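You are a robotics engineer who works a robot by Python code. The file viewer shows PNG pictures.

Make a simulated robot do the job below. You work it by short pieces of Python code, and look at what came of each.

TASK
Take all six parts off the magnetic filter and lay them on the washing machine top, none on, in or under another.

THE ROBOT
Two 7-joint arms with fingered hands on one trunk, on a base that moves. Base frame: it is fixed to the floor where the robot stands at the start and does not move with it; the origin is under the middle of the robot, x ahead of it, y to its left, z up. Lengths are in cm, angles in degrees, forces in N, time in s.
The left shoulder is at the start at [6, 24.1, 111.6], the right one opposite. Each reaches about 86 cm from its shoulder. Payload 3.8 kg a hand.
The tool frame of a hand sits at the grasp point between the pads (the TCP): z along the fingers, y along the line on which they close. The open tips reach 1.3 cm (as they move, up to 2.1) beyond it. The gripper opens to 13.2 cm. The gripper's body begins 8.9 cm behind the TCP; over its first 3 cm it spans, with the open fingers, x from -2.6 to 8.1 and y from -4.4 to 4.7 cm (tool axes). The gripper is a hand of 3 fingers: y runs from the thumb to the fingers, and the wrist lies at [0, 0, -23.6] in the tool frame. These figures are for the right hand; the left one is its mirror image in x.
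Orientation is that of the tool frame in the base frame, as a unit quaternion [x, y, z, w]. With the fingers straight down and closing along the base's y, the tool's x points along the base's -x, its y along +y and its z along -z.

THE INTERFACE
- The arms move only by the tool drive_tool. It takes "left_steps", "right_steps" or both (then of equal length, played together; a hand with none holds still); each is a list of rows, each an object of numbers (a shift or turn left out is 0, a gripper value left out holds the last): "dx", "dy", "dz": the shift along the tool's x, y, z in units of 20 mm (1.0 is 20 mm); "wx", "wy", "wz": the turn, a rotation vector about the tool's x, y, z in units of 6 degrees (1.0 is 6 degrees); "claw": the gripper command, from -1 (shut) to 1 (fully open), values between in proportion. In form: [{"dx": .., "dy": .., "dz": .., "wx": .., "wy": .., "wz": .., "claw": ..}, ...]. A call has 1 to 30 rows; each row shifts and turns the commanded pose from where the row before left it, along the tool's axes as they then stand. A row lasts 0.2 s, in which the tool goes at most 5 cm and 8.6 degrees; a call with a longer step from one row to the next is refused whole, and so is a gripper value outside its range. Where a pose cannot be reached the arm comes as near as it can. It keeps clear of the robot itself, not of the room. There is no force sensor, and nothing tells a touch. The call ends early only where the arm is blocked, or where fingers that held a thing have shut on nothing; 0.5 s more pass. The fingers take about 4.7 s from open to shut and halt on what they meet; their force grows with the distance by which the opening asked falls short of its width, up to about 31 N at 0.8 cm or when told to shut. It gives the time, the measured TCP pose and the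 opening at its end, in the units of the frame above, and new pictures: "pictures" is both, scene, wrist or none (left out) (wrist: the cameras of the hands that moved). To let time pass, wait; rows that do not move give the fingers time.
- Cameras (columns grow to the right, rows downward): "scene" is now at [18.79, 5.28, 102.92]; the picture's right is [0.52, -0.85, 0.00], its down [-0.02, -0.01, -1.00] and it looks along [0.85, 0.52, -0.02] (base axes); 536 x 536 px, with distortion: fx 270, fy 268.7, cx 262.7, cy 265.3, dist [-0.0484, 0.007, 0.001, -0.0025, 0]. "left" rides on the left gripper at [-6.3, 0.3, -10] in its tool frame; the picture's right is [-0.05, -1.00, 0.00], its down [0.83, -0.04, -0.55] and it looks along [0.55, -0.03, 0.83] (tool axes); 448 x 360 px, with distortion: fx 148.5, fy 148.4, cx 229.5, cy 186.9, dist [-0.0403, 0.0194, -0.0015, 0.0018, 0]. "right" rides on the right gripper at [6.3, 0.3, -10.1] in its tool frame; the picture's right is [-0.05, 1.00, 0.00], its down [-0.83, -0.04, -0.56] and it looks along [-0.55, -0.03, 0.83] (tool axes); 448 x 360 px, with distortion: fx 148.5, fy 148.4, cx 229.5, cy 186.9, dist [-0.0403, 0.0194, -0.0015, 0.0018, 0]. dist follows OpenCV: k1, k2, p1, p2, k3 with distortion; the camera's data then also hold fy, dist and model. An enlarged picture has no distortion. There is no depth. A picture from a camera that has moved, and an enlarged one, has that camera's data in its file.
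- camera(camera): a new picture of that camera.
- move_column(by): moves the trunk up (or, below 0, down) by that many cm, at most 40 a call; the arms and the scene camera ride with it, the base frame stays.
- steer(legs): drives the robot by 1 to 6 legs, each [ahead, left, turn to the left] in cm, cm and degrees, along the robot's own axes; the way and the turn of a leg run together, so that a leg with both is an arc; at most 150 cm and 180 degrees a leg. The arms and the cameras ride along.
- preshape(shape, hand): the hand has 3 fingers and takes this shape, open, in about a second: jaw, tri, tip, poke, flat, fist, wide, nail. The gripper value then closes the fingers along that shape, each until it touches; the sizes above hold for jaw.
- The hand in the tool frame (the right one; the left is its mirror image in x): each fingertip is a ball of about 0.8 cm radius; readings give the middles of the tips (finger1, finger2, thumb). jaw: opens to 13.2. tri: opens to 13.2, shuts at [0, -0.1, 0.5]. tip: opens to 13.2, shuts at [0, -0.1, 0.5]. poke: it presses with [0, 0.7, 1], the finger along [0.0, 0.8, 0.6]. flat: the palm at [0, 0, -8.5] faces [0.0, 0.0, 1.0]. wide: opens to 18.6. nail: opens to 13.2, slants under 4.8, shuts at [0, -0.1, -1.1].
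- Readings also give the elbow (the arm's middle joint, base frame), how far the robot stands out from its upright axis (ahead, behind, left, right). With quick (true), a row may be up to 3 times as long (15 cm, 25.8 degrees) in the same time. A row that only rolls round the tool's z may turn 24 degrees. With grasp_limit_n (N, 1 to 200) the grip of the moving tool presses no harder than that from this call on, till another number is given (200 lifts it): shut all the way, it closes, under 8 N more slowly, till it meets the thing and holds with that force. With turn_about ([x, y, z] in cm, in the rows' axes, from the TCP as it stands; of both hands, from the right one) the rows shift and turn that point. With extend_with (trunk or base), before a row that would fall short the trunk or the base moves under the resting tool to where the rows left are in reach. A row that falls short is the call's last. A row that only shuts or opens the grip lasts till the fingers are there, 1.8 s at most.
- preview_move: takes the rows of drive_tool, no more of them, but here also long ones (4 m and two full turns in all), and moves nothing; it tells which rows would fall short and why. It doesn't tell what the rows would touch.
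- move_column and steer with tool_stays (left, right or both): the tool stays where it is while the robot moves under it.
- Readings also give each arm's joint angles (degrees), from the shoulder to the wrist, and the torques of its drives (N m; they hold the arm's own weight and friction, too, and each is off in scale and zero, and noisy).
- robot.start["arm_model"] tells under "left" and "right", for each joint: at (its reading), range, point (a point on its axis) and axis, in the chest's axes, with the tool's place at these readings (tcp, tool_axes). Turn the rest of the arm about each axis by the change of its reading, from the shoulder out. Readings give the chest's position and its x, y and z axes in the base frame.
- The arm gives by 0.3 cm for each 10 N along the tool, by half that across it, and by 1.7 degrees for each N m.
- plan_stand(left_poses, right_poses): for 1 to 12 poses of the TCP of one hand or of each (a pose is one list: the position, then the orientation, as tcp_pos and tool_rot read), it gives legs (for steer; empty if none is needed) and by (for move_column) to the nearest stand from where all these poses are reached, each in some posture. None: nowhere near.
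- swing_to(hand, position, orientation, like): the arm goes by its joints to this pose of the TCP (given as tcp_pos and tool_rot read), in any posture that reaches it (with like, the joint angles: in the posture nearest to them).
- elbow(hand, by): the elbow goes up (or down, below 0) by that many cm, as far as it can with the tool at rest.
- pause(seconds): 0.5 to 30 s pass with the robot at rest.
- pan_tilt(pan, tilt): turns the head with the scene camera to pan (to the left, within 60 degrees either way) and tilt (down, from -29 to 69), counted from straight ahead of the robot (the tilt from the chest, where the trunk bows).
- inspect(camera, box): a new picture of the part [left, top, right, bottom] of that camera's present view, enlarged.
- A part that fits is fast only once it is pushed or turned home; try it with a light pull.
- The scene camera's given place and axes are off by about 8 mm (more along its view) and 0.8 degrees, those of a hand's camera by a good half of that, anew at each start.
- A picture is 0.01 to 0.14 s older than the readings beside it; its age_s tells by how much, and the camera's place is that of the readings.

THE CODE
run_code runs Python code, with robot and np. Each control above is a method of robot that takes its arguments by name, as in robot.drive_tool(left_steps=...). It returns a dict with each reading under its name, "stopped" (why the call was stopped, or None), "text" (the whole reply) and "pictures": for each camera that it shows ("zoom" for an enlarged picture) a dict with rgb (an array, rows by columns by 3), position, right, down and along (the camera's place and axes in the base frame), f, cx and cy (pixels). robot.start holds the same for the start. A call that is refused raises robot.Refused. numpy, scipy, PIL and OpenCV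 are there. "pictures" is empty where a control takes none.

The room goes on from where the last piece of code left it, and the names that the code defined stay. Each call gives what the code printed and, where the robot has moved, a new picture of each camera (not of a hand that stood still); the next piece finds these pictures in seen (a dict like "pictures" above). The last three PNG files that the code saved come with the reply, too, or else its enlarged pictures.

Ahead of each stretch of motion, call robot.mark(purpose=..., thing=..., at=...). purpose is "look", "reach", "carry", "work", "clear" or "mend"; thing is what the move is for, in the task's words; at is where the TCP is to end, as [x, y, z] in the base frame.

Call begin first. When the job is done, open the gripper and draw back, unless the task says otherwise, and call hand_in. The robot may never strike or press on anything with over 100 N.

Request:
begin()

```text
The code runs in /workdir/runs/start0.
time: 0.0
left_tcp_pos: [28.55, 33.4, 118.33]
left_tool_rot: [0.001, 1.0, 0.0, 0.0]
left_opening: 13.15
left_shape: jaw
left_fingertips: [[-1.17, 7.38, 0.54], [1.2, 7.38, 0.48], [-0.07, -7.51, 0.43]]
left_joint angles: [47.2, 124.9, 13.9, 113.7, -41.0, 108.6, -47.5]
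left_joint torques: [4.53, 7.01, 4.22, -3.27, 0.06, -0.03, -0.04]
left_elbow: [7.28, 50.6, 130.3]
right_tcp_pos: [43.73, 4.29, 98.69]
right_tool_rot: [0.0, 1.0, 0.0, 0.0]
right_opening: 13.18
right_shape: jaw
right_fingertips: [[1.11, 7.46, 0.55], [-1.14, 7.41, 0.5], [0.05, -7.51, 0.37]]
right_joint angles: [110.7, 30.7, -61.0, 93.6, 93.5, -103.0, -2.6]
right_joint torques: [14.05, 4.72, 5.69, -0.09, 0.02, -0.14, -0.07]
right_elbow: [39.22, -24.31, 115.76]
trunk travel left (down, up): [-42.0, 6.2]
robot x, y, heading: [0.37, 0.01, 0.2]
stands out: [48.1, 28.0, 58.4, 31.7]
chest position: [2.51, 0.03, 112.28]
chest axes: [[0.9344, 0.0, -0.3563], [0.0, 1.0, 0.0], [0.3563, 0.0, 0.9344]]
head pan, tilt: [31.6, 1.1]
at 0 s; pictures: scene, right, left
```

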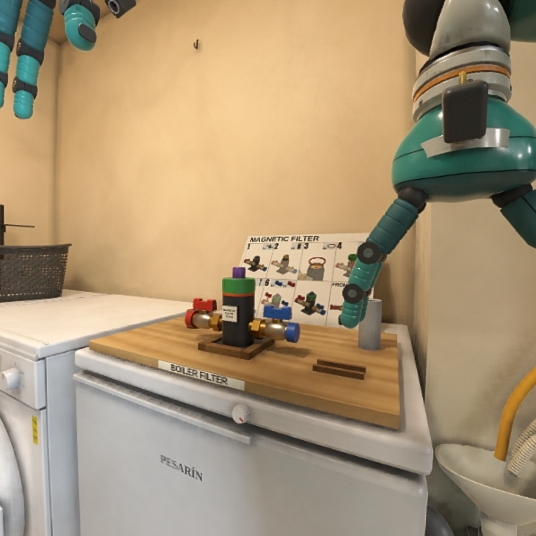

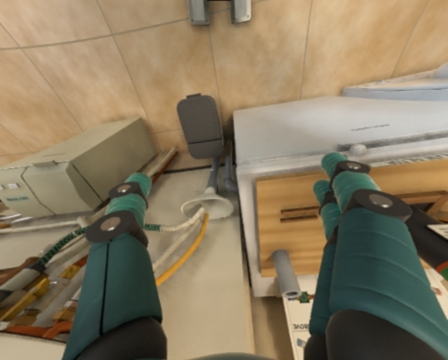

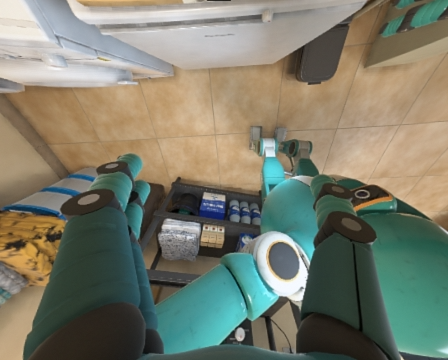

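```python
from PIL import Image
import cv2
print(robot.start.keys())
print(robot.start['arm_model'])
for k,v in robot.start['pictures'].items():
    print(k,{a:b for a,b in v.items() if a!='rgb'})
def zoom(cam,box,name):
    r=robot.inspect(camera=cam,box=box)
    p=r['pictures']['zoom']
    Image.fromarray(p['rgb']).save(name)
    return p
z1=zoom('scene',[230,225,380,335],'a.png')
z2=zoom('scene',[175,255,315,375],'b.png')
z3=zoom('scene',[60,220,430,450],'c.png')
print(z1['rgb'].shape,{a:b for a,b in z1.items() if a!='rgb'})
```

```text
dict_keys(['stopped', 'text', 'time', 'left_tcp_pos', 'left_tool_rot', 'left_opening', 'left_shape', 'left_fingertips', 'left_joint angles', 'left_joint torques', 'left_elbow', 'right_tcp_pos', 'right_tool_rot', 'right_opening', 'right_shape', 'right_fingertips', 'right_joint angles', 'right_joint torques', 'right_elbow', 'trunk travel left (down, up)', 'robot x, y, heading', 'stands out', 'chest position', 'chest axes', 'head pan, tilt', 'pictures', 'arm_model'])
{'left': {'at': [47.22, 124.9, 13.95, 113.68, -40.97, 108.6, -47.48], 'range': [[-66.0, 170.0], [-23.0, 147.0], [-147.0, 147.0], [2.0, 144.0], [-164.0, 164.0], [-115.0, 115.0], [-172.0, 172.0]], 'point': [[2.0, 17.39, 0.0], [3.5, 24.1, 0.63], [1.34, 32.31, 5.26], [-2.25, 50.5, 18.45], [2.86, 46.32, 25.92], [13.77, 33.36, 37.0], [15.73, 33.36, 31.87]], 'axis': [[0.0, -0.9553, -0.2955], [0.6792, -0.2169, 0.7012], [0.2233, -0.849, -0.4789], [0.8423, 0.4153, -0.3436], [-0.539, 0.6401, -0.5475], [0.6311, 0.7374, 0.2409], [-0.3567, 0.0002, 0.9342]], 'slides': [False, False, False, False, False, False, False], 'tcp': [22.2, 33.36, 14.92], 'tool_axes': [[-0.9342, -0.0004, -0.3567], [-0.0003, 1.0, -0.0003], [0.3567, -0.0002, -0.9342]]}, 'right': {'at': [110.72, 30.66, -60.98, 93.63,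 93.53, -102.96, -2.61], 'range': [[-66.0, 170.0], [-23.0, 147.0], [-147.0, 147.0], [2.0, 144.0], [-164.0, 164.0], [-115.0, 115.0], [-172.0, 172.0]], 'point': [[2.0, -17.39, 0.0], [3.91, -23.48, 2.64], [12.71, -24.64, 6.48], [33.29, -24.51, 16.2], [35.61, -15.42, 19.57], [34.82, 4.28, 24.13], [36.79, 4.28, 18.99]], 'axis': [[0.0, -0.9553, 0.2955], [0.3539, -0.2764, -0.8935], [0.9096, -0.1209, 0.3976], [-0.4152, -0.2209, 0.8825], [-0.0387, 0.9735, 0.2254], [0.9327, -0.0457, 0.3577], [0.358, 0.0, -0.9337]], 'slides': [False, False, False, False, False, False, False], 'tcp': [43.29, 4.28, 2.06], 'tool_axes': [[-0.9337, 0.0001, -0.358], [0.0001, 1.0, 0.0001], [0.358, 0.0, -0.9337]]}}
scene {'position': array([ 18.79,   5.28, 102.92]), 'right': array([ 0.5233, -0.8521,  0.    ]), 'down': array([-0.0167, -0.0102, -0.9998]), 'along': array([ 0.852 ,  0.5232, -0.0196]), 'f': 270.0, 'cx': 262.7, 'cy': 265.3, 'fy': 268.7, 'dist': array([-0.0484,  0.007 ,  0.001 , -0.0025,  0.    ]), 'model': 'radial', 'age_s': 0.099}
right {'position': array([ 37.56,   4.57, 108.89]), 'right': array([5.190e-02, 9.986e-01, 7.000e-04]), 'down': array([ 0.8293, -0.0435,  0.5571]), 'along': array([ 0.5563, -0.0283, -0.8304]), 'f': 148.5, 'cx': 229.5, 'cy': 186.9, 'fy': 148.4, 'dist': array([-0.0403,  0.0194, -0.0015,  0.0018,  0.    ]), 'model': 'radial', 'age_s': 0.108}
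left {'position': array([ 34.9 ,  33.62, 128.3 ]), 'right': array([ 5.380e-02, -9.985e-01,  4.000e-04]), 'down': array([-0.8298, -0.0444,  0.5562]), 'along': array([-0.5555, -0.0302, -0.8311]), 'f': 148.5, 'cx': 229.5, 'cy': 186.9, 'fy': 148.4, 'dist': array([-0.0403,  0.0194, -0.0015,  0.0018,  0.    ]), 'model': 'radial', 'age_s': 0.094}
(536, 536, 3) {'position': array([ 18.79,   5.28, 102.92]), 'right': array([ 0.5233, -0.8521,  0.    ]), 'down': array([-0.0167, -0.0102, -0.9998]), 'along': array([ 0.852 ,  0.5232, -0.0196]), 'f': 952.8, 'cx': 115.6, 'cy': 215.2, 'age_s': 0.099}
at 0 s; pictures: a.png, b.png, c.png
```

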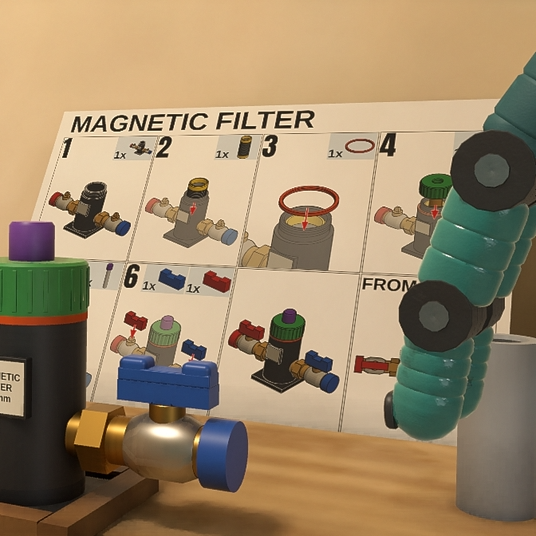

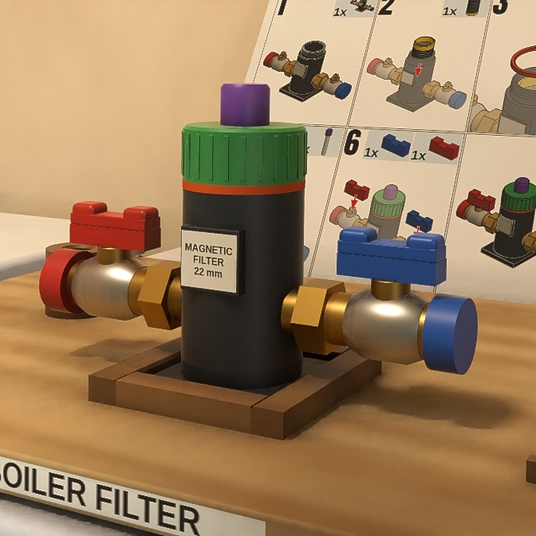

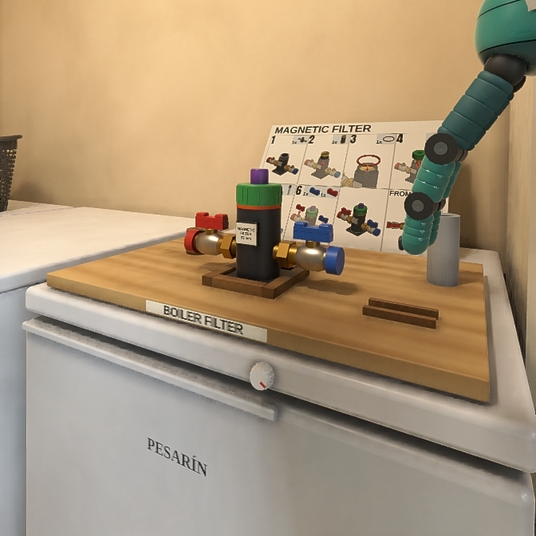

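```python
z1=zoom('scene',[238,236,308,290],'a.png')
z2=zoom('scene',[295,232,365,290],'b.png')
z3=zoom('scene',[245,272,345,330],'c.png')
```

```text
at 0 s; pictures: a.png, b.png, c.png
```

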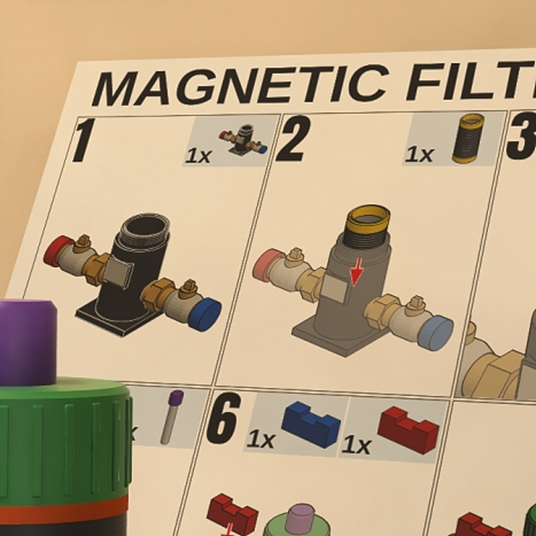

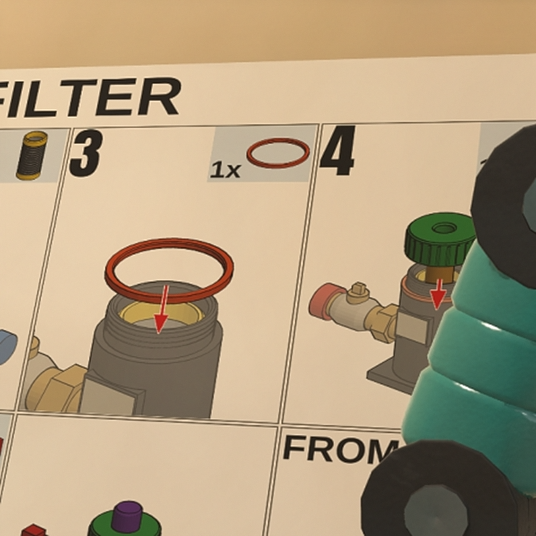

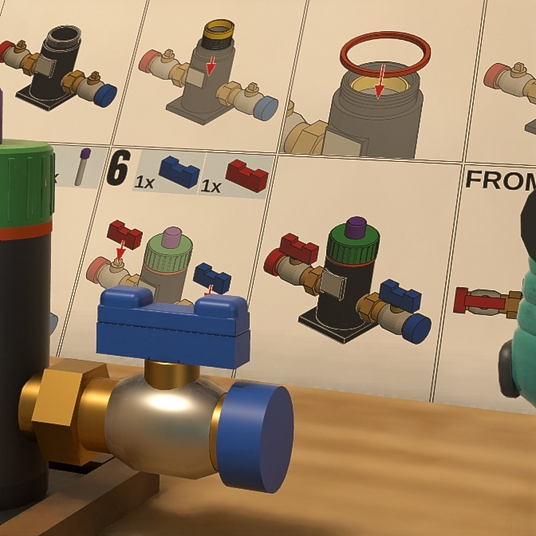

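```python
z1=zoom('scene',[0,200,230,430],'a.png')
z2=zoom('right',[240,130,448,338],'b.png')
z3=zoom('left',[0,0,300,200],'c.png')
```

```text
at 0 s; pictures: a.png, b.png, c.png
```

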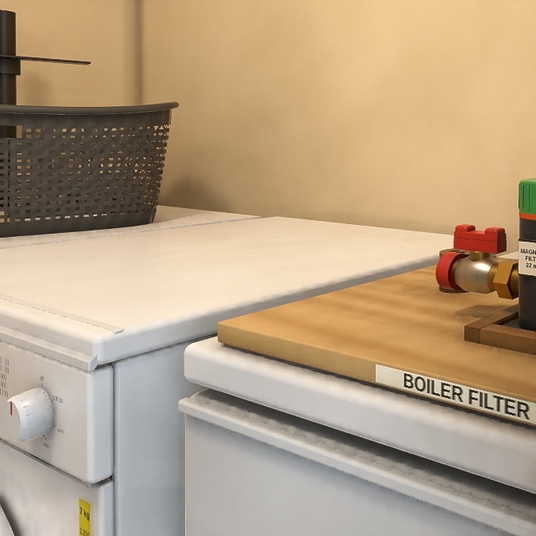

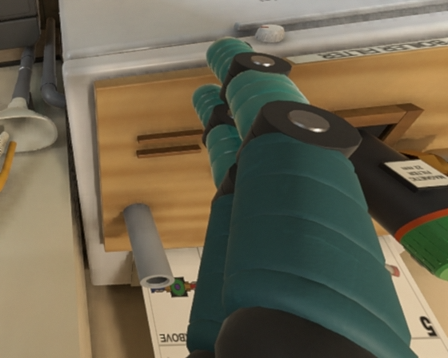

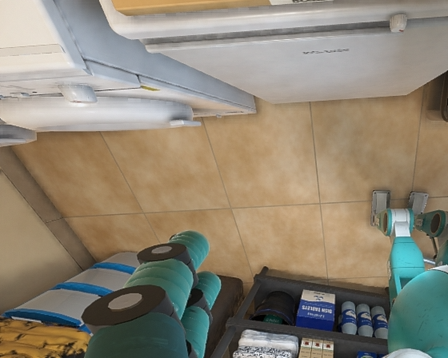

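```python
from scipy.spatial.transform import Rotation as Rot
np.set_printoptions(precision=2,suppress=True)
def ray(p,u,v):
    fy=p.get('fy',p['f'])
    if 'dist' in p and p['dist'] is not None:
        K=np.array([[p['f'],0,p['cx']],[0,fy,p['cy']],[0,0,1.]])
        x,y=cv2.undistortPointsIter(np.array([[[u,v]]],float),K,np.array(p['dist'],float),None,None,(3,100,1e-9))[0,0]
    else:
        x,y=(u-p['cx'])/p['f'],(v-p['cy'])/fy
    d=x*np.array(p['right'])+y*np.array(p['down'])+np.array(p['along'])
    return np.array(p['position'],float),d/np.linalg.norm(d)
def onz(p,u,v,z):
    o,d=ray(p,u,v); return o+d*(z-o[2])/d[2]
def onx(p,u,v,x):
    o,d=ray(p,u,v); return o+d*(x-o[0])/d[0]
def tri(*obs):
    A=np.zeros((3,3));b=np.zeros(3);rs=[ray(*o) for o in obs]
    for o,d in rs:
        M=np.eye(3)-np.outer(d,d);A+=M;b+=M@o
    X=np.linalg.solve(A,b)
    return X,[round(float(np.linalg.norm(np.cross(X-o,d))),2) for o,d in rs]
def proj(p,X):
    X=np.atleast_2d(np.array(X,float))-p['position']
    c=np.stack([X@p['right'],X@p['down'],X@p['along']],1)
    K=np.array([[p['f'],0,p['cx']],[0,p.get('fy',p['f']),p['cy']],[0,0,1.]])
    return cv2.projectPoints(c,np.zeros(3),np.zeros(3),K,np.array(p.get('dist',np.zeros(5)),float))[0][:,0]
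S0=robot.start['pictures']
zs=zoom('scene',[300,280,440,440],'a.png')
zr=zoom('right',[240,160,340,310],'b.png')
zr2=zoom('right',[380,180,448,290],'c.png')
for z in (zs,zr,zr2): print({a:b for a,b in z.items() if a!='rgb'})
```

```text
{'position': array([ 18.79,   5.28, 102.92]), 'right': array([ 0.52, -0.85,  0.  ]), 'down': array([-0.02, -0.01, -1.  ]), 'along': array([ 0.85,  0.52, -0.02]), 'f': 861.3, 'cx': -87.7, 'cy': -47.2, 'age_s': 0.099}
{'position': array([ 37.56,   4.57, 108.89]), 'right': array([0.05, 1.  , 0.  ]), 'down': array([ 0.83, -0.04,  0.56]), 'along': array([ 0.56, -0.03, -0.83]), 'f': 347.3, 'cx': 80.1, 'cy': 63.3, 'age_s': 0.108}
{'position': array([ 37.56,   4.57, 108.89]), 'right': array([0.05, 1.  , 0.  ]), 'down': array([ 0.83, -0.04,  0.56]), 'along': array([ 0.56, -0.03, -0.83]), 'f': 475.7, 'cx': -307.8, 'cy': 21.7, 'age_s': 0.108}
at 0 s; pictures: a.png, b.png, c.png
```

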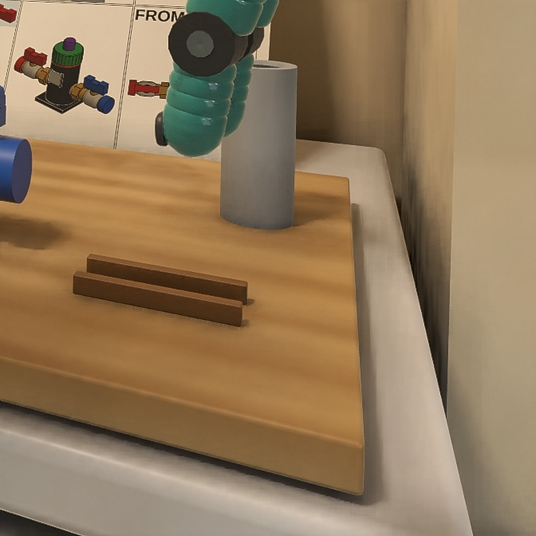

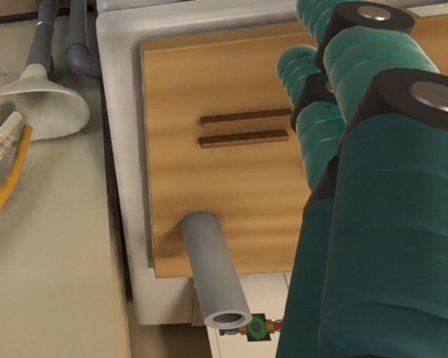

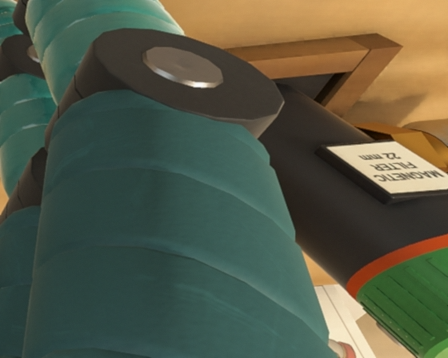

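```python
print('board front right',tri((zs,364,446),(zr,141,53)))
print('board back right',tri((zs,349,178),(zr,156,277)))
print('tube top',tri((zs,262,65),(zr,228,319)))
print('rail front right top',tri((zs,241,305),(zr,201,122)))
zf=zoom('scene',[175,255,315,375],'b.png')
print('label TR',tri((zf,237,234),(zr2,392,194)))
print('label BR',tri((zf,237,292),(zr2,327,148)))
print('frame FL',tri((zf,89,376),(zr2,402,46)))
for nm,(u,v) in dict(bl=(90,341),fr=(401,416),br=(397,334)).items():
    print(nm,onz(S0['scene'],u,v,86.7))
```

```text
board front right (array([52.62,  8.06, 85.13]), [0.66, 0.66])
board back right (array([88.52, 11.55, 85.58]), [0.78, 0.78])
tube top (array([74.12, 15.11, 95.55]), [0.8, 0.8])
rail front right top (array([58.88, 13.3 , 86.71]), [0.62, 0.62])
label TR (array([57.81, 35.07, 94.89]), [0.53, 0.53])
label BR (array([57.92, 35.21, 92.1 ]), [0.58, 0.58])
frame FL (array([55.31, 42.38, 87.53]), [0.54, 0.54])
bl [45.64 62.21 86.7 ]
fr [49.24  7.09 86.7 ]
br [83.42 10.43 86.7 ]
at 0 s; pictures: b.png
```

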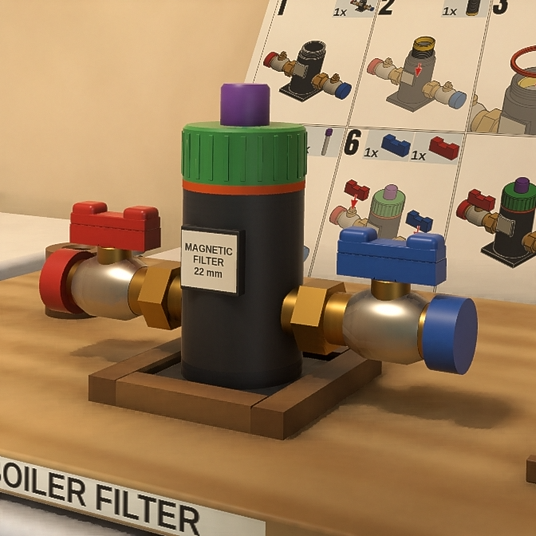

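```python
robot.mark(purpose='look',thing='washing machine top',at=[28.55,33.4,118.33])
r=robot.pan_tilt(pan=58,tilt=14)
print(r['text'])
S1=r['pictures']['scene']
z1=zoom('scene',[0,130,270,400],'a.png')
z2=zoom('scene',[20,230,180,390],'b.png')
```

```text
time: 1.2
left_tcp_pos: [28.55, 33.4, 118.33]
left_tool_rot: [0.001, 1.0, 0.0, 0.0]
left_opening: 13.15
left_shape: jaw
left_fingertips: [[-1.17, 7.38, 0.54], [1.2, 7.38, 0.48], [-0.07, -7.51, 0.43]]
left_joint angles: [47.2, 124.9, 13.9, 113.7, -41.0, 108.6, -47.5]
left_joint torques: [4.44, 7.1, 4.24, -3.22, 0.06, -0.06, -0.03]
left_elbow: [7.28, 50.6, 130.3]
right_tcp_pos: [43.73, 4.28, 98.69]
right_tool_rot: [0.0, 1.0, 0.0, 0.0]
right_opening: 13.18
right_shape: jaw
right_fingertips: [[1.11, 7.46, 0.55], [-1.14, 7.41, 0.5], [0.05, -7.51, 0.37]]
right_joint angles: [110.7, 30.7, -61.0, 93.6, 93.5, -103.0, -2.6]
right_joint torques: [14.41, 4.45, 6.22, 0.24, -0.01, -0.09, -0.06]
right_elbow: [39.22, -24.31, 115.76]
trunk travel left (down, up): [-42.0, 6.2]
robot x, y, heading: [0.37, 0.01, 0.2]
stands out: [48.1, 28.0, 58.4, 31.7]
chest position: [2.51, 0.03, 112.28]
chest axes: [[0.9344, 0.0, -0.3563], [0.0, 1.0, 0.0], [0.3563, 0.0, 0.9344]]
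head pan, tilt: [45.8, 14.0]
cut short: leg 1
at 1 s; pictures: scene, a.png, b.png
```

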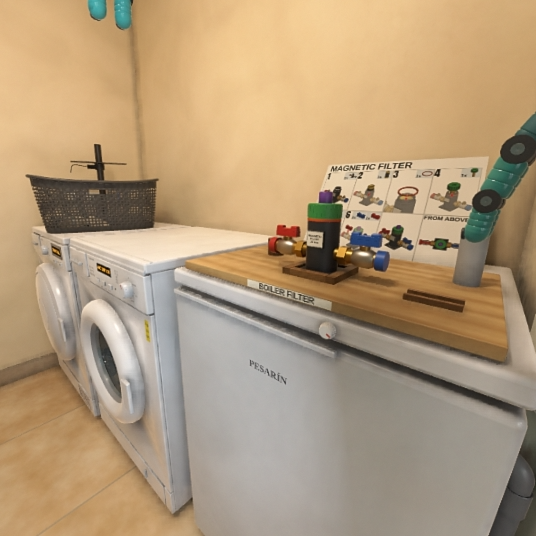

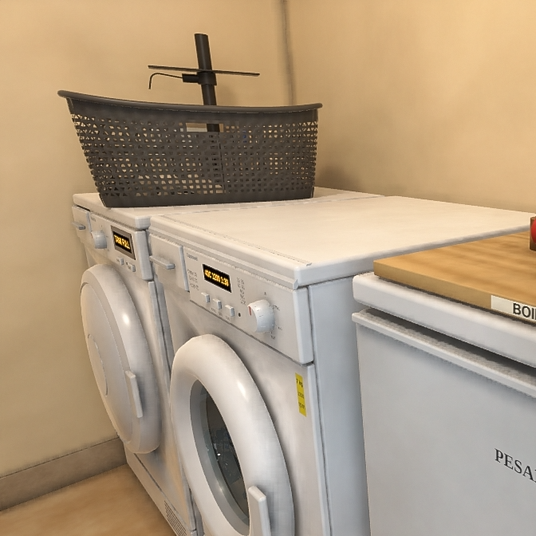

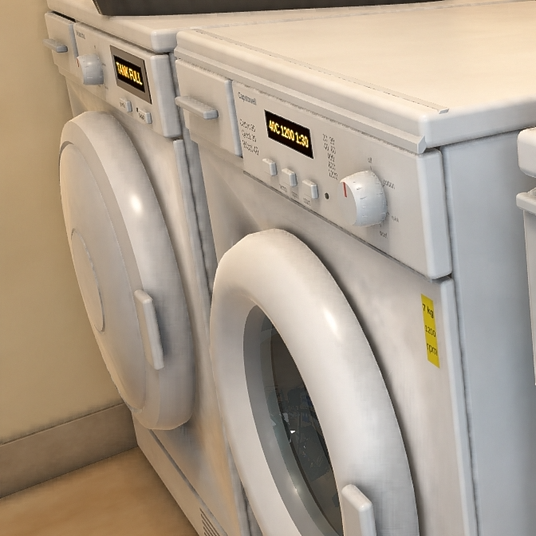

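```python
print({a:b for a,b in S1.items() if a!='rgb'})
z1=zoom('scene',[415,160,490,222],'a.png')
z2=zoom('scene',[405,205,475,270],'b.png')
zf1=zoom('scene',[262,175,397,300],'c.png')
print({a:b for a,b in zf1.items() if a!='rgb'})
```

```text
{'position': array([ 17.41,   7.42, 100.61]), 'right': array([ 0.72, -0.7 ,  0.  ]), 'down': array([-0.17, -0.17, -0.97]), 'along': array([ 0.68,  0.7 , -0.24]), 'f': 270.0, 'cx': 262.7, 'cy': 265.3, 'fy': 268.7, 'dist': array([-0.05,  0.01,  0.  , -0.  ,  0.  ]), 'model': 'radial', 'age_s': 0.098}
{'position': array([ 17.41,   7.42, 100.61]), 'right': array([ 0.72, -0.7 ,  0.  ]), 'down': array([-0.17, -0.17, -0.97]), 'along': array([ 0.68,  0.7 , -0.24]), 'f': 1047.8, 'cx': 2.7, 'cy': 379.3, 'age_s': 0.098}
at 1 s; pictures: a.png, b.png, c.png
```

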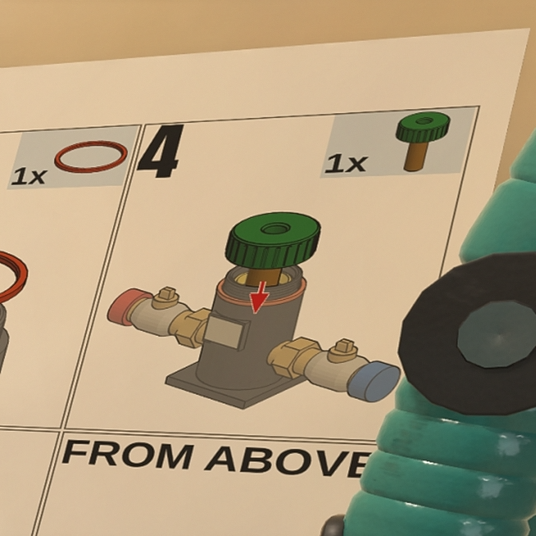

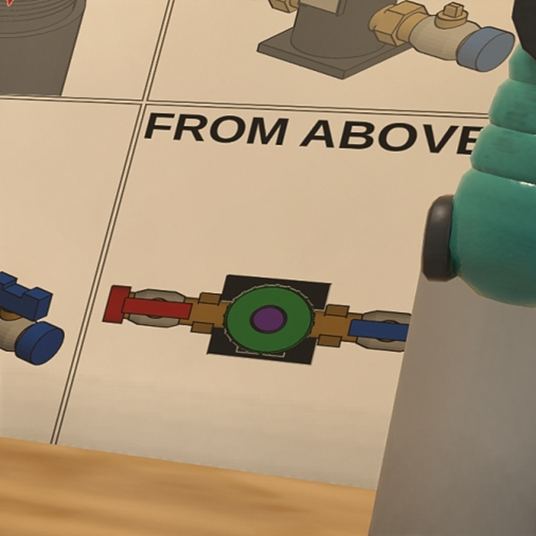

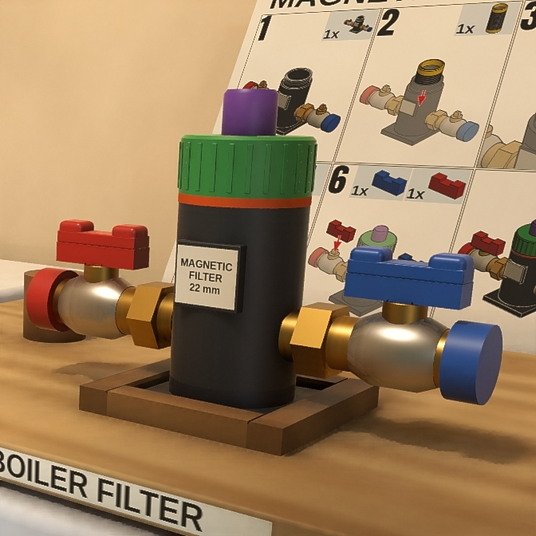

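```python
from scipy.optimize import least_squares
AM=robot.start['arm_model']
def fk(hand,q,full=False):
    m=AM[hand]; R=np.eye(3); t=np.zeros(3); pts=[]
    for i in range(7):
        a=np.array(m['axis'][i]);a/=np.linalg.norm(a);p=np.array(m['point'][i])
        pts.append(R@p+t)
        Ri=Rot.from_rotvec(a*np.radians(q[i]-m['at'][i])).as_matrix()
        t=R@(p-Ri@p)+t; R=R@Ri
    P=R@np.array(m['tcp'])+t; A=R@np.array(m['tool_axes']).T
    return (P,A,np.array(pts)) if full else (P,A)
st=r
Cp=np.array(st['chest position']);CR=np.array(st['chest axes']).T
for h in ('left','right'):
    P,A=fk(h,st[h+'_joint angles']);print(Cp+CR@P,(CR@A).round(3))
# layout
for nm,(u,v),z in [('boardFL',(186,261),85.5),('boardFR',(508,348),85.5),('boardBR',(500,274),85.5),('wmFR',(146,266),85),('wmFL',(70,240),85),('wmBL',(186,225),85),('wm foot R',(172,517),0),('wm foot L',(102,420),0)]:
    print(nm,onz(S1,u,v,z))
L0=S0['left']
for nm,(u,v),z in [('rackA',(177,180),0),('rackB',(262,195),0),('matA',(163,183),0),('foot1',(256,127),0),('foot2',(280,127),0),('fridge bottom L',(181,69),0),('fridge bottom R',(279,62),0),('bin',(297,80),0),('bin2',(331,80),25),('wm door',(60,86),60),('wm corner',(62,50),85)]:
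    print(nm,onz(L0,u,v,z))
for nm,(u,v),z in [('frameFL',(80,410),85.5),('frameFR',(279,455),85.5),('frameBR',(378,410),85.5)]:
    print(nm,onz(zf1,u,v,z))
for nm,(u,v),z in [('frameFL',(90,402),85.5),('frameFR',(284,440),85.5),('frameBR',(382,374),85.5)]:
    print(nm,onz(zf,u,v,z))
```

```text
[ 28.57  33.41 118.28] [[-1. -0. -0.]
 [-0.  1.  0.]
 [ 0.  0. -1.]]
[43.74  4.26 98.76] [[-1.  0.  0.]
 [ 0.  1. -0.]
 [-0. -0. -1.]]
boardFL [49.06 67.18 85.5 ]
boardFR [53.02  6.71 85.5 ]
boardBR [90.62 10.17 85.5 ]
wmFR [40.64 71.08 85.  ]
wmFL [ 35.39 135.52  85.  ]
wmBL [ 98.11 156.73  85.  ]
wm foot R [39.65 72.47 -0.  ]
wm foot L [ 34.57 132.97   0.  ]
rackA [-45.33  82.6    0.  ]
rackB [-59.51  -6.66   0.  ]
matA [-49.75  97.71   0.  ]
foot1 [ 9.47 10.43  0.  ]
foot2 [10.62 -9.32  0.  ]
fridge bottom L [44.62 67.61  0.  ]
fridge bottom R [51.76  1.29  0.  ]
bin [ 42.72 -13.81   0.  ]
bin2 [ 42.26 -23.96  25.  ]
wm door [32.12 98.76 60.  ]
wm corner [39.61 70.39 85.  ]
frameFL [57.82 43.08 85.5 ]
frameFR [58.66 31.56 85.5 ]
frameBR [69.19 32.01 85.5 ]
frameFL [56.05 42.67 85.5 ]
frameFR [56.94 31.43 85.5 ]
frameBR [67.75 32.32 85.5 ]
at 1 s; pictures: none, as the robot has not moved
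```

```python
def Rz(a): return Rot.from_euler('z',a,degrees=True).as_matrix()
def frame(z,y):
    z=np.array(z,float);z/=np.linalg.norm(z);y=np.array(y,float);y-=z*(y@z);y/=np.linalg.norm(y)
    return np.stack([np.cross(y,z),y,z],1)
def hd(a): return np.array([np.cos(np.radians(a)),np.sin(np.radians(a)),0])
def down(a): return frame([0,0,-1],hd(a))
def ik(hand,P,A,Cp,CR,q0=None,n=1):
    lo,hi=np.array(AM[hand]['range']).T
    Pc=CR.T@(np.array(P)-Cp);Ac=CR.T@A;out=[]
    rng=np.random.default_rng(0)
    for k in range(n):
        qs=np.clip(q0,lo+1,hi-1) if (q0 is not None and k==0) else rng.uniform(lo+5,hi-5)
        def f(q):
            p,a=fk(hand,q)
            return np.r_[p-Pc,30*Rot.from_matrix(a@Ac.T).as_rotvec(),0.15*((q-(lo+hi)/2)/((hi-lo)/2))**3]
        s=least_squares(f,qs,bounds=(lo,hi),max_nfev=60)
        out.append((round(float(np.linalg.norm(s.fun[:6])),2),s.x.round(0)))
    return out
def lay(a,el,hand='left'):
    z=hd(a)*np.cos(np.radians(el))+np.array([0,0,-np.sin(np.radians(el))])
    return frame(z,hd(a+90) if hand=='left' else hd(a-90))
poses={'red':([62,45.5,94.5],down(184.5)),'blue':([63,29.5,94.5],down(4.5)),'magup':([62.5,37.5,114],down(94.5)),'cap':([62.5,37.5,98],down(94.5)),
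'pl1':([55,80,86],down(184.5)),'pl2':([55,100,86],down(184.5)),'pl3':([68,80,86],down(184.5)),'lay1':([52,90,87.3],lay(15,8)),'lay2':([64,100,88.5],lay(40,16))}
print(lay(15,8))
for b in [(12,38,4.5),(14,42,4.5),(12,40,12)]:
    Cp2=np.array([b[0],b[1],0])+Rz(b[2])@(Cp+[0,0,6]);CR2=Rz(b[2])@CR
    print(b)
    for k,(P,A) in poses.items(): print('  ',k,ik('left',P,A,Cp2,CR2,st['left_joint angles']))
print(robot.plan_stand(left_poses=[list(P)+list(Rot.from_matrix(A).as_quat()) for P,A in poses.values()])['text'])
```

```text
[[-0.13 -0.26  0.96]
 [-0.04  0.97  0.26]
 [-0.99 -0.   -0.14]]
(12, 38, 4.5)
   red [(13.0, array([-66., 147.,  89., 111., -82.,  62.,  67.]))]
   blue [(24.7, array([ -65.,  147.,   90.,  119.,  -84.,   52., -105.]))]
   magup [(17.22, array([-43., 147.,  90., 107., -62.,  70., -23.]))]
   cap [(18.13, array([-61., 147.,  90., 114., -79.,  59., -19.]))]
   pl1 [(0.0, array([ 69.,  86., -60., 104., -93.,  74.,  36.]))]
   pl2 [(0.0, array([ 57.,  87., -48.,  69., -86.,  76.,  -3.]))]
   pl3 [(0.0, array([ 88.,  66., -76.,  68., -87.,  76.,  21.]))]
   lay1 [(0.0, array([  -4.,   14.,   29.,  117., -128.,   19., -118.]))]
   lay2 [(6.31, array([ 112.,   67., -147.,   96., -164.,   68.,   62.]))]
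(14, 42, 4.5)
   red [(14.89, array([-66., 147.,  90., 116., -83.,  60.,  72.]))]
   blue [(27.03, array([ -64.,  147.,   90.,  122.,  -84.,   50., -101.]))]
   magup [(19.15, array([-41., 147.,  90., 111., -61.,  67., -19.]))]
   cap [(20.25, array([-60., 147.,  90., 118., -79.,  57., -15.]))]
   pl1 [(0.0, array([-50., 140.,  41., 104., -71.,  46.,  37.]))]
   pl2 [(0.0, array([ 51.,  91., -46.,  83., -86.,  73.,   6.]))]
   pl3 [(0.0, array([ 88.,  68., -76.,  79., -89.,  76.,  31.]))]
   lay1 [(0.0, array([  -8.,    7.,   26.,  123., -132.,   20., -119.]))]
   lay2 [(5.88, array([ 112.,   66., -147.,  105., -164.,   78.,   65.]))]
(12, 40, 12)
   red [(19.02, array([-66., 147.,  90., 116., -83.,  57.,  65.]))]
   blue [(30.63, array([ -63.,  147.,   90.,  123.,  -84.,   47., -107.]))]
   magup [(22.88, array([-41., 147.,  90., 112., -61.,  62., -25.]))]
   cap [(24.08, array([-60., 147.,  90., 119., -79.,  53., -21.]))]
   pl1 [(0.0, array([ 84.,  74., -73.,  99., -93.,  76.,  37.]))]
   pl2 [(0.0, array([ 76.,  77., -64.,  67., -87.,  77.,  -1.]))]
   pl3 [(0.0, array([ 99.,  52., -87.,  59., -81.,  74.,  19.]))]
   lay1 [(0.0, array([   3.,   10.,   23.,  117., -135.,   24., -119.]))]
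   lay2 [(4.6, array([ 114.,   56., -147.,   94., -164.,   68.,   64.]))]
legs: [[15.0, 37.5, 0.0], [0.0, 0.0, -30.0]]
by: 0.0
at 1 s; pictures: scene
```

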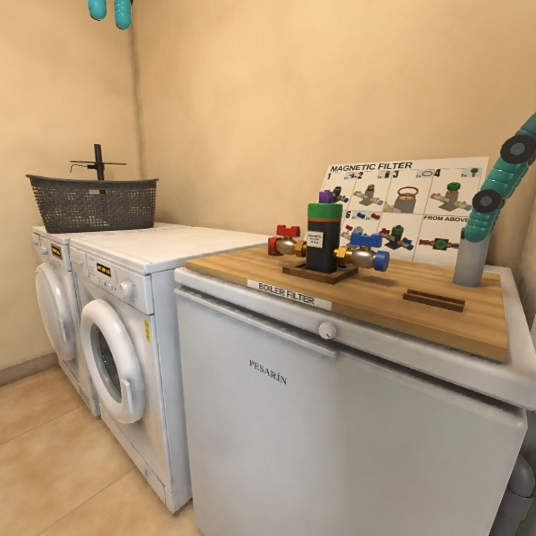

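```python
for b in [(12,38,4.5),(12,38,-5),(8,36,0)]:
    Cp2=np.array([b[0],b[1],0])+Rz(b[2])@(Cp+[0,0,6]);CR2=Rz(b[2])@CR
    print(b)
    for k,(P,A) in poses.items(): print('  ',k,ik('left',P,A,Cp2,CR2,[100,50,-65,95,-90,90,0] if 'lay' not in k else [30,30,0,90,-90,10,-120]))
```

```text
(12, 38, 4.5)
   red [(0.0, array([116.,  42., -91.,  91., -79.,  76.,  71.]))]
   blue [(0.0, array([ 120.,   15.,  -90.,   62.,  -76.,   79., -109.]))]
   magup [(0.0, array([138.,  32., -89.,  69., -60.,  92., -25.]))]
   cap [(0.0, array([122.,  30., -91.,  79., -74.,  79., -18.]))]
   pl1 [(0.0, array([ 81.,  88., -77., 104., -89.,  69.,  36.]))]
   pl2 [(0.0, array([ 65.,  89., -61.,  69., -80.,  72.,  -4.]))]
   pl3 [(0.0, array([ 93.,  67., -85.,  68., -82.,  72.,  21.]))]
   lay1 [(0.0, array([  -4.,   14.,   29.,  117., -128.,   19., -118.]))]
   lay2 [(0.0, array([  67.,   -9.,   90.,  101., -164.,   43., -153.]))]
(12, 38, -5)
   red [(0.0, array([113.,  56., -90., 102., -82.,  76.,  78.]))]
   blue [(0.0, array([ 118.,   29.,  -91.,   77.,  -77.,   78., -100.]))]
   magup [(0.0, array([136.,  46., -89.,  82., -61.,  91., -17.]))]
   cap [(0.0, array([120.,  44., -90.,  92., -76.,  78., -10.]))]
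   pl1 [(0.0, array([ 54., 101., -56., 111., -87.,  64.,  36.]))]
   pl2 [(0.0, array([ 41., 103., -53.,  76., -67.,  62.,  -7.]))]
   pl3 [(0.0, array([ 81.,  83., -75.,  79., -84.,  71.,  25.]))]
   lay1 [(0.0, array([ -16.,   13.,   34.,  118., -122.,   13., -118.]))]
   lay2 [(0.01, array([  26.,   95.,  -53.,  105.,  -14.,  -65., -135.]))]
(8, 36, 0)
   red [(0.0, array([114.,  49., -91.,  87., -79.,  77.,  66.]))]
   blue [(0.0, array([ 118.,   21.,  -90.,   61.,  -76.,   80., -113.]))]
   magup [(0.0, array([136.,  37., -92.,  66., -61.,  93., -30.]))]
   cap [(0.0, array([120.,  37., -91.,  77., -74.,  80., -22.]))]
   pl1 [(0.0, array([ 73.,  89., -69.,  96., -87.,  70.,  30.]))]
   pl2 [(0.0, array([ 72.,  88., -74.,  56., -72.,  70., -12.]))]
   pl3 [(0.0, array([ 91.,  67., -84.,  56., -79.,  74.,  13.]))]
   lay1 [(0.0, array([  -2.,   16.,   33.,  112., -127.,   19., -117.]))]
   lay2 [(0.01, array([  71.,    0.,   96.,   93., -164.,   41., -158.]))]
at 1 s; pictures: none, as the robot has not moved
```

```python
robot.mark(purpose='reach',thing='magnetic filter',at=[39.5,71.4,118.3])
r=robot.move_column(by=6,tool_stays='left')
print(r['stopped'],r['chest position'],r['chest axes'],r['left_tcp_pos'],r['right_tcp_pos'])
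r=robot.steer(legs=[[10.7,38,0]],tool_stays='right')
print(r['text'])
Smid=r['pictures']['scene']
r=robot.pan_tilt(pan=22,tilt=22)
print(r['head pan, tilt'])
S2=r['pictures']['scene'];st=r
print({a:b for a,b in S2.items() if a!='rgb'})
```

```text
None [-1.59, 0.02, 118.19] [[0.9916, 0.0, -0.1293], [0.0, 1.0, 0.0], [0.1293, 0.0, 0.9916]] [28.58, 33.35, 118.27] [43.85, 4.28, 104.6]
time: 11.6
left_tcp_pos: [39.51, 71.17, 118.24]
left_tool_rot: [0.002, 1.0, 0.0, 0.0]
left_opening: 13.15
left_shape: jaw
left_fingertips: [[-1.17, 7.38, 0.54], [1.2, 7.38, 0.48], [-0.07, -7.51, 0.43]]
left_joint angles: [16.4, 130.9, 14.1, 116.5, -43.7, 89.9, -56.5]
left_joint torques: [6.06, 6.91, 4.63, -3.45, 0.06, -0.03, -0.03]
left_elbow: [13.68, 86.14, 139.9]
right_tcp_pos: [43.75, 4.24, 104.8]
right_tool_rot: [0.002, 1.0, 0.0, 0.001]
right_opening: 13.18
right_shape: jaw
right_fingertips: [[1.11, 7.46, 0.55], [-1.14, 7.41, 0.5], [0.05, -7.51, 0.37]]
right_joint angles: [48.7, 87.6, -20.0, 124.8, 102.5, -104.2, -38.3]
right_joint torques: [6.96, 10.69, 5.71, -1.13, 0.04, -0.17, 0.02]
right_elbow: [23.43, -16.58, 120.58]
trunk travel left (down, up): [-48.0, 0.2]
robot x, y, heading: [10.87, 38.07, 0.0]
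stands out: [38.2, 28.0, 56.1, 61.4]
chest position: [9.07, 37.97, 118.37]
chest axes: [[0.9916, -0.003, -0.1294], [0.0031, 1.0, 0.0002], [0.1294, -0.0006, 0.9916]]
head pan, tilt: [45.8, 14.0]
[22.0, 22.0]
{'position': array([ 31.06,  41.8 , 107.52]), 'right': array([ 0.37, -0.93,  0.  ]), 'down': array([-0.35, -0.14, -0.93]), 'along': array([ 0.86,  0.34, -0.37]), 'f': 270.0, 'cx': 262.7, 'cy': 265.3, 'fy': 268.7, 'dist': array([-0.05,  0.01,  0.  , -0.  ,  0.  ]), 'model': 'radial', 'age_s': 0.098}
at 13 s; pictures: scene, right, left
```

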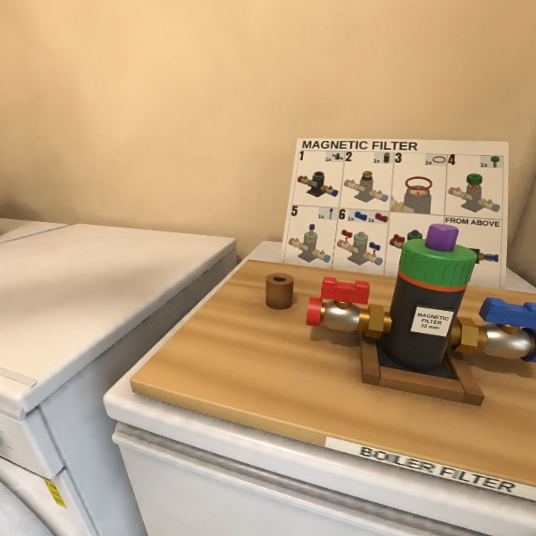

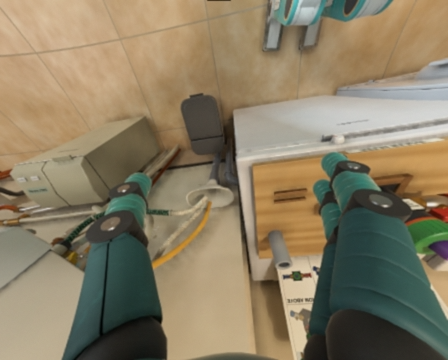

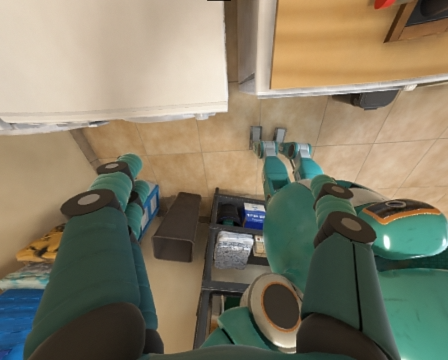

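```python
L2=seen['left'];R2=seen['right']
zf2=zoom('scene',[345,215,505,410],'a.png')
zh2=zoom('scene',[295,260,395,350],'b.png')
zc2=zoom('scene',[275,130,515,290],'c.png')
```

```text
at 13 s; pictures: a.png, b.png, c.png
```

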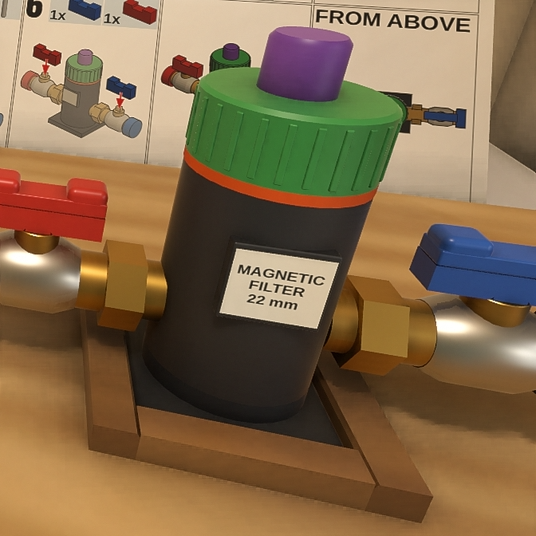

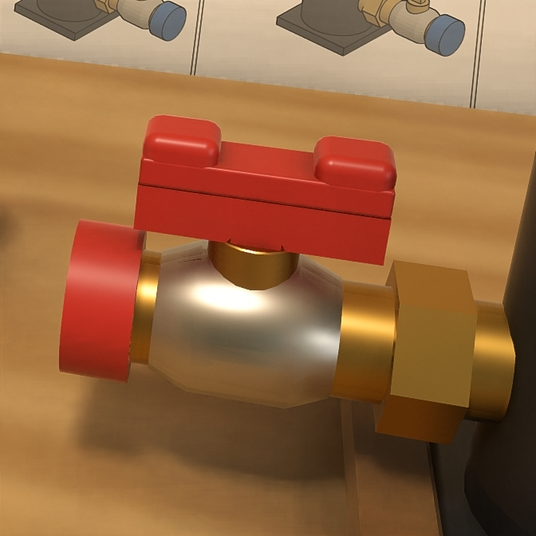

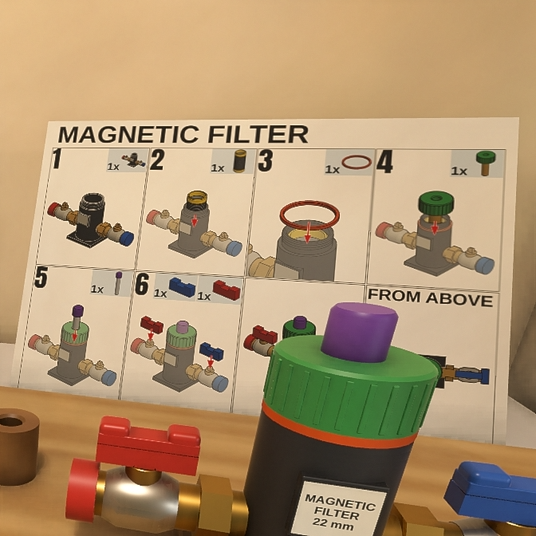

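```python
zl2=zoom('left',[340,0,448,90],'a.png')
zl2b=zoom('left',[200,50,310,130],'b.png')
zk=zoom('scene',[342,150,447,220],'c.png')
```

```text
at 13 s; pictures: a.png, b.png, c.png
```

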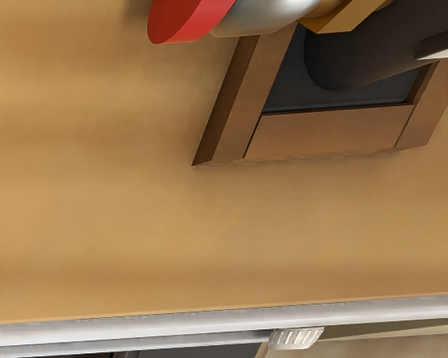

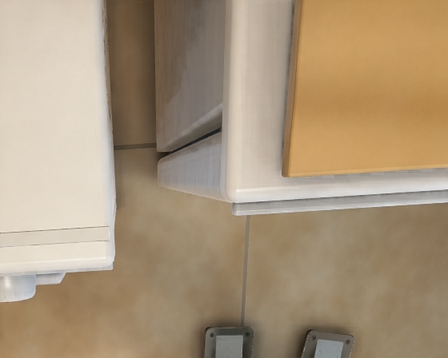

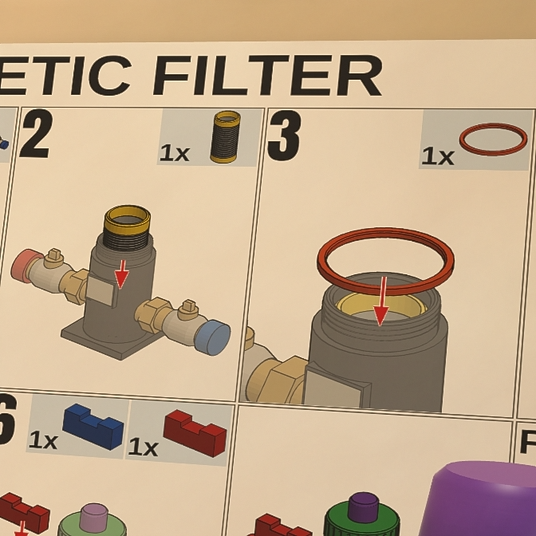

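```python
OBS=[]
def ob(cam,stand,p,**kw):
    for k,uv in kw.items(): OBS.append((k,cam,stand,p,uv))
ob('scene',0,zf,lTL=(182,230),lTR=(237,234),lBR=(237,292),lBL=(182,286),fFLb=(90,402),fFRb=(284,440),fFRt=(284,411),rBL=(72,243),rBR=(144,251),bBL=(337,275),bBR=(434,286))
ob('scene',0,zf1,lTL=(177,245),lTR=(238,251),lBR=(233,309),lBL=(175,301),fFLb=(80,410),fFRb=(279,455),fFRt=(281,424),rBL=(56,261),rBR=(134,270),bBL=(345,297),bBR=(459,309))
ob('scene',1,zf2,lTL=(235,249),lTR=(337,264),lBR=(317,328),lBL=(220,313),fFLb=(89,448),fFRb=(422,521),fFRt=(433,497),bBL=(426,291))
ob('scene',1,zh2,rBL=(135,229),rBR=(384,264))
ob('left',1,zl2,fFLb=(192,165),fFRt=(427,146))
ob('left',1,zl2b,boFL=(289,176))
ob('scene',0,S0['scene'],boFL=(89,341))
ob('scene',0,S1,boFL=(186,260.5))
ob('scene',1,S2,boFL=(130.5,380))
ob('scene',0,zs,boFR=(364,446),boBR=(349,178),tube=(262,65),rail=(241,305))
ob('right',0,zr,boFR=(141,53),boBR=(156,277),tube=(228,319),rail=(201,122))
ob('right',0,zr2,lTR=(392,194),lBR=(327,148))
CAL={c:np.zeros(6) for c in ('scene','left','right')}
def corr(p,cam,c=None):
    c=CAL[cam] if c is None else c
    M=np.stack([p['right'],p['down'],p['along']],1)
    U,_,Vt=np.linalg.svd(M);M=U@Vt
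    M2=M@Rot.from_rotvec(np.radians(c[3:])).as_matrix()
    q=dict(p);q['position']=np.array(p['position'])+M@c[:3];q['right'],q['down'],q['along']=M2.T
    return q
LM={}
def ba(verbose=True):
    names=sorted({o[0] for o in OBS if sum(1 for q in OBS if q[0]==o[0])>1})
    ob_=[o for o in OBS if o[0] in names]
    X0=np.array([tri(*[(o[3],*o[4]) for o in ob_ if o[0]==n])[0] for n in names])
    pre=[]
    for n,cam,stand,p,uv in ob_:
        M=np.stack([p['right'],p['down'],p['along']],1);o,d=ray(p,*uv)
        dc=np.linalg.solve(M,d);U,_,Vt=np.linalg.svd(M);M=U@Vt
        pre.append((names.index(n),['scene','left','right'].index(cam),stand,o,M,dc/np.linalg.norm(dc),np.hypot(1.0/p['f'],0.0015)))
    sg=np.r_[[.5,.5,.8,.6,.6,.6],[.3,.3,.45,.35,.35,.35]*2,[.2,.2,.1,.15]]
    def f(x):
        X=x[22:].reshape(-1,3);res=[]
        Rc=[Rot.from_rotvec(np.radians(x[6*i+3:6*i+6])).as_matrix() for i in range(3)];R0=Rz(x[21])
        for i,c,stand,o,M,dc,s in pre:
            oo=o+M@x[6*c:6*c+3];d=M@Rc[c]@dc
            if stand==0: oo=R0@oo+x[18:21];d=R0@d
            e=X[i]-oo;res.append(np.cross(e/np.linalg.norm(e),d)/s)
        return np.r_[np.ravel(res),x[:22]/sg]
    s=least_squares(f,np.r_[np.zeros(22),X0.ravel()],loss='soft_l1',f_scale=2)
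    sd=np.sqrt(np.diag(np.linalg.inv(s.jac.T@s.jac)))
    for i,c in enumerate(['scene','left','right']): CAL[c]=s.x[6*i:6*i+6];print(c,CAL[c],sd[6*i:6*i+6])
    print('stand',s.x[18:22])
    rr=np.linalg.norm(s.fun[:-22].reshape(-1,3),axis=1)
    for i,n in enumerate(names):
        LM[n]=s.x[22+3*i:25+3*i]
        if verbose: print(n,LM[n],sd[22+3*i:25+3*i],[round(float(rr[k]),1) for k,o in enumerate(ob_) if o[0]==n])
ba()
```

```text
scene [-0.24 -0.47  1.69 -0.05 -0.18 -0.67] [0.29 0.33 0.13 0.27 0.29 0.12]
left [ 0.07  0.01  0.02 -0.01 -0.02  0.14] [0.26 0.23 0.34 0.3  0.29 0.28]
right [ 0.05 -0.12  0.43  0.12 -0.13 -0.07] [0.21 0.24 0.32 0.32 0.31 0.29]
stand [ 0.    0.03 -0.06  0.01]
bBL [60.07 30.85 93.22] [0.26 0.24 0.33] [0.5, 0.5, 0.1]
bBR [59.61 25.72 93.46] [1.28 0.6  0.41] [0.2, 0.2]
boBR [83.24 11.49 87.67] [1.57 0.32 0.57] [0.1, 0.1]
boFL [46.13 61.91 87.07] [0.21 0.24 0.41] [0.2, 0.4, 0.6, 0.1]
boFR [51.34  8.33 86.94] [0.32 0.27 0.38] [0.2, 0.3]
fFLb [54.6  40.97 87.05] [0.22 0.24 0.35] [0.6, 0.0, 0.5, 0.3]
fFRb [55.52 30.66 87.11] [0.23 0.25 0.33] [0.5, 0.6, 0.6]
fFRt [55.49 30.68 88.34] [0.22 0.25 0.33] [0.7, 1.3, 0.8, 0.4]
lBL [56.97 37.49 92.47] [0.25 0.24 0.34] [0.3, 0.4, 0.0]
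lBR [57.25 34.52 92.51] [0.24 0.24 0.33] [0.3, 0.2, 0.0, 0.1]
lTL [56.98 37.54 95.06] [0.25 0.24 0.33] [0.1, 0.0, 0.1]
lTR [57.27 34.54 95.07] [0.24 0.24 0.32] [0.8, 0.5, 0.7, 0.3]
rBL [58.54 46.4  93.28] [0.29 0.24 0.35] [0.4, 0.4, 0.0]
rBR [58.97 41.62 93.32] [0.27 0.24 0.34] [0.6, 0.6, 0.1]
rail [57.22 13.21 88.22] [0.4  0.28 0.38] [0.6, 0.8]
tube [71.93 15.11 96.19] [0.95 0.32 0.38] [0.2, 0.2]
at 13 s; pictures: none, as the robot has not moved
```

```python
TH=5.2;U=hd(TH);V=hd(TH+90);Z=np.array([0,0,1.])
def rectify(p,cam,origin,ex,ey,xr,yr,ppc=60,name=None,grid=1):
    q=corr(p,cam)
    xs=np.arange(xr[0],xr[1],1/ppc);ys=np.arange(yr[1],yr[0],-1/ppc)
    G=np.array(origin)[None,None]+xs[None,:,None]*np.array(ex)+ys[:,None,None]*np.array(ey)
    m=proj(q,G.reshape(-1,3)).reshape(len(ys),len(xs),2).astype(np.float32)
    im=cv2.remap(np.ascontiguousarray(p['rgb']),m[...,0],m[...,1],cv2.INTER_CUBIC)
    if grid:
        ov=im.copy()
        for x in np.arange(np.ceil(xr[0]/grid)*grid,xr[1],grid):
            c=int(round((x-xr[0])*ppc));cv2.line(ov,(c,0),(c,len(ys)),(0,255,255),1)
        for y in np.arange(np.ceil(yr[0]/grid)*grid,yr[1],grid):
            c=int(round((yr[1]-y)*ppc));cv2.line(ov,(0,c),(len(xs),c),(0,255,255),1)
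        im=cv2.addWeighted(ov,.3,im,.7,0)
        for x in np.arange(np.ceil(xr[0]/grid)*grid,xr[1],grid): cv2.putText(im,'%g'%x,(int((x-xr[0])*ppc)+2,12),0,.4,(255,255,255),1)
        for y in np.arange(np.ceil(yr[0]/grid)*grid,yr[1],grid): cv2.putText(im,'%g'%y,(2,int((yr[1]-y)*ppc)-2),0,.4,(255,255,255),1)
    if name: Image.fromarray(im).save(name)
    return im
def cyl(obs):
    # vertical cylinder from silhouette points: (pic,cam,u,v,side)
    A=[];b=[]
    for p,cam,u,v,s in obs:
        o,d=ray(corr(p,cam),u,v);n=np.array([d[1],-d[0]]);n/=np.linalg.norm(n)
        A.append([n[0],n[1],-s]);b.append(n@o[:2])
    x=np.linalg.lstsq(np.array(A),np.array(b),rcond=None)[0];return x,np.array(A)@x-b
print('body',cyl([(zf,'scene',182.5,205,1),(zf,'scene',305,205,-1),(zf1,'scene',177,220,1),(zf1,'scene',309,220,-1),(zf2,'scene',179,180,1),(zf2,'scene',366,220,-1)]))
print('head',cyl([(zf,'scene',220,105,1),(zf,'scene',270.5,105,-1),(zf1,'scene',223,112,1),(zf1,'scene',277,112,-1),(zf2,'scene',262,62,1),(zf2,'scene',346,70,-1)]))
print('cap',cyl([(zf,'scene',181,155,1),(zf,'scene',308,155,-1),(zf1,'scene',178,165,1),(zf1,'scene',316,170,-1),(zf2,'scene',189,120,1),(zf2,'scene',393,150,-1)]))
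F=np.array([60.2,36.3,0])
rectify(zf1,'scene',F,hd(-56),Z,(-5,5),(93,103),70,'a.png')
rectify(zh2,'scene',[58.755,44.01,0],-V,Z,(-5,5),(88,97),70,'b.png')
q=corr(S2,'scene');q1=corr(S1,'scene')
print('wm FR corner',tri((q,22,400),(q1,146,265),(corr(zl2b,'left'),111,266)))
zw=zoom('scene',[0,200,260,440],'c.png')
```

```text
body (array([60.21, 36.29,  2.96]), array([ 0.02,  0.01, -0.01, -0.02, -0.01,  0.01]))
head (array([60.25, 36.29,  1.2 ]), array([ 0.04,  0.  , -0.04, -0.01, -0.  ,  0.  ]))
cap (array([60.25, 36.29,  3.07]), array([ 0.03,  0.01, -0.02, -0.02, -0.02,  0.02]))
wm FR corner (array([41.03, 71.85, 85.04]), [0.18, 0.19, 0.3])
at 13 s; pictures: a.png, b.png, c.png
```

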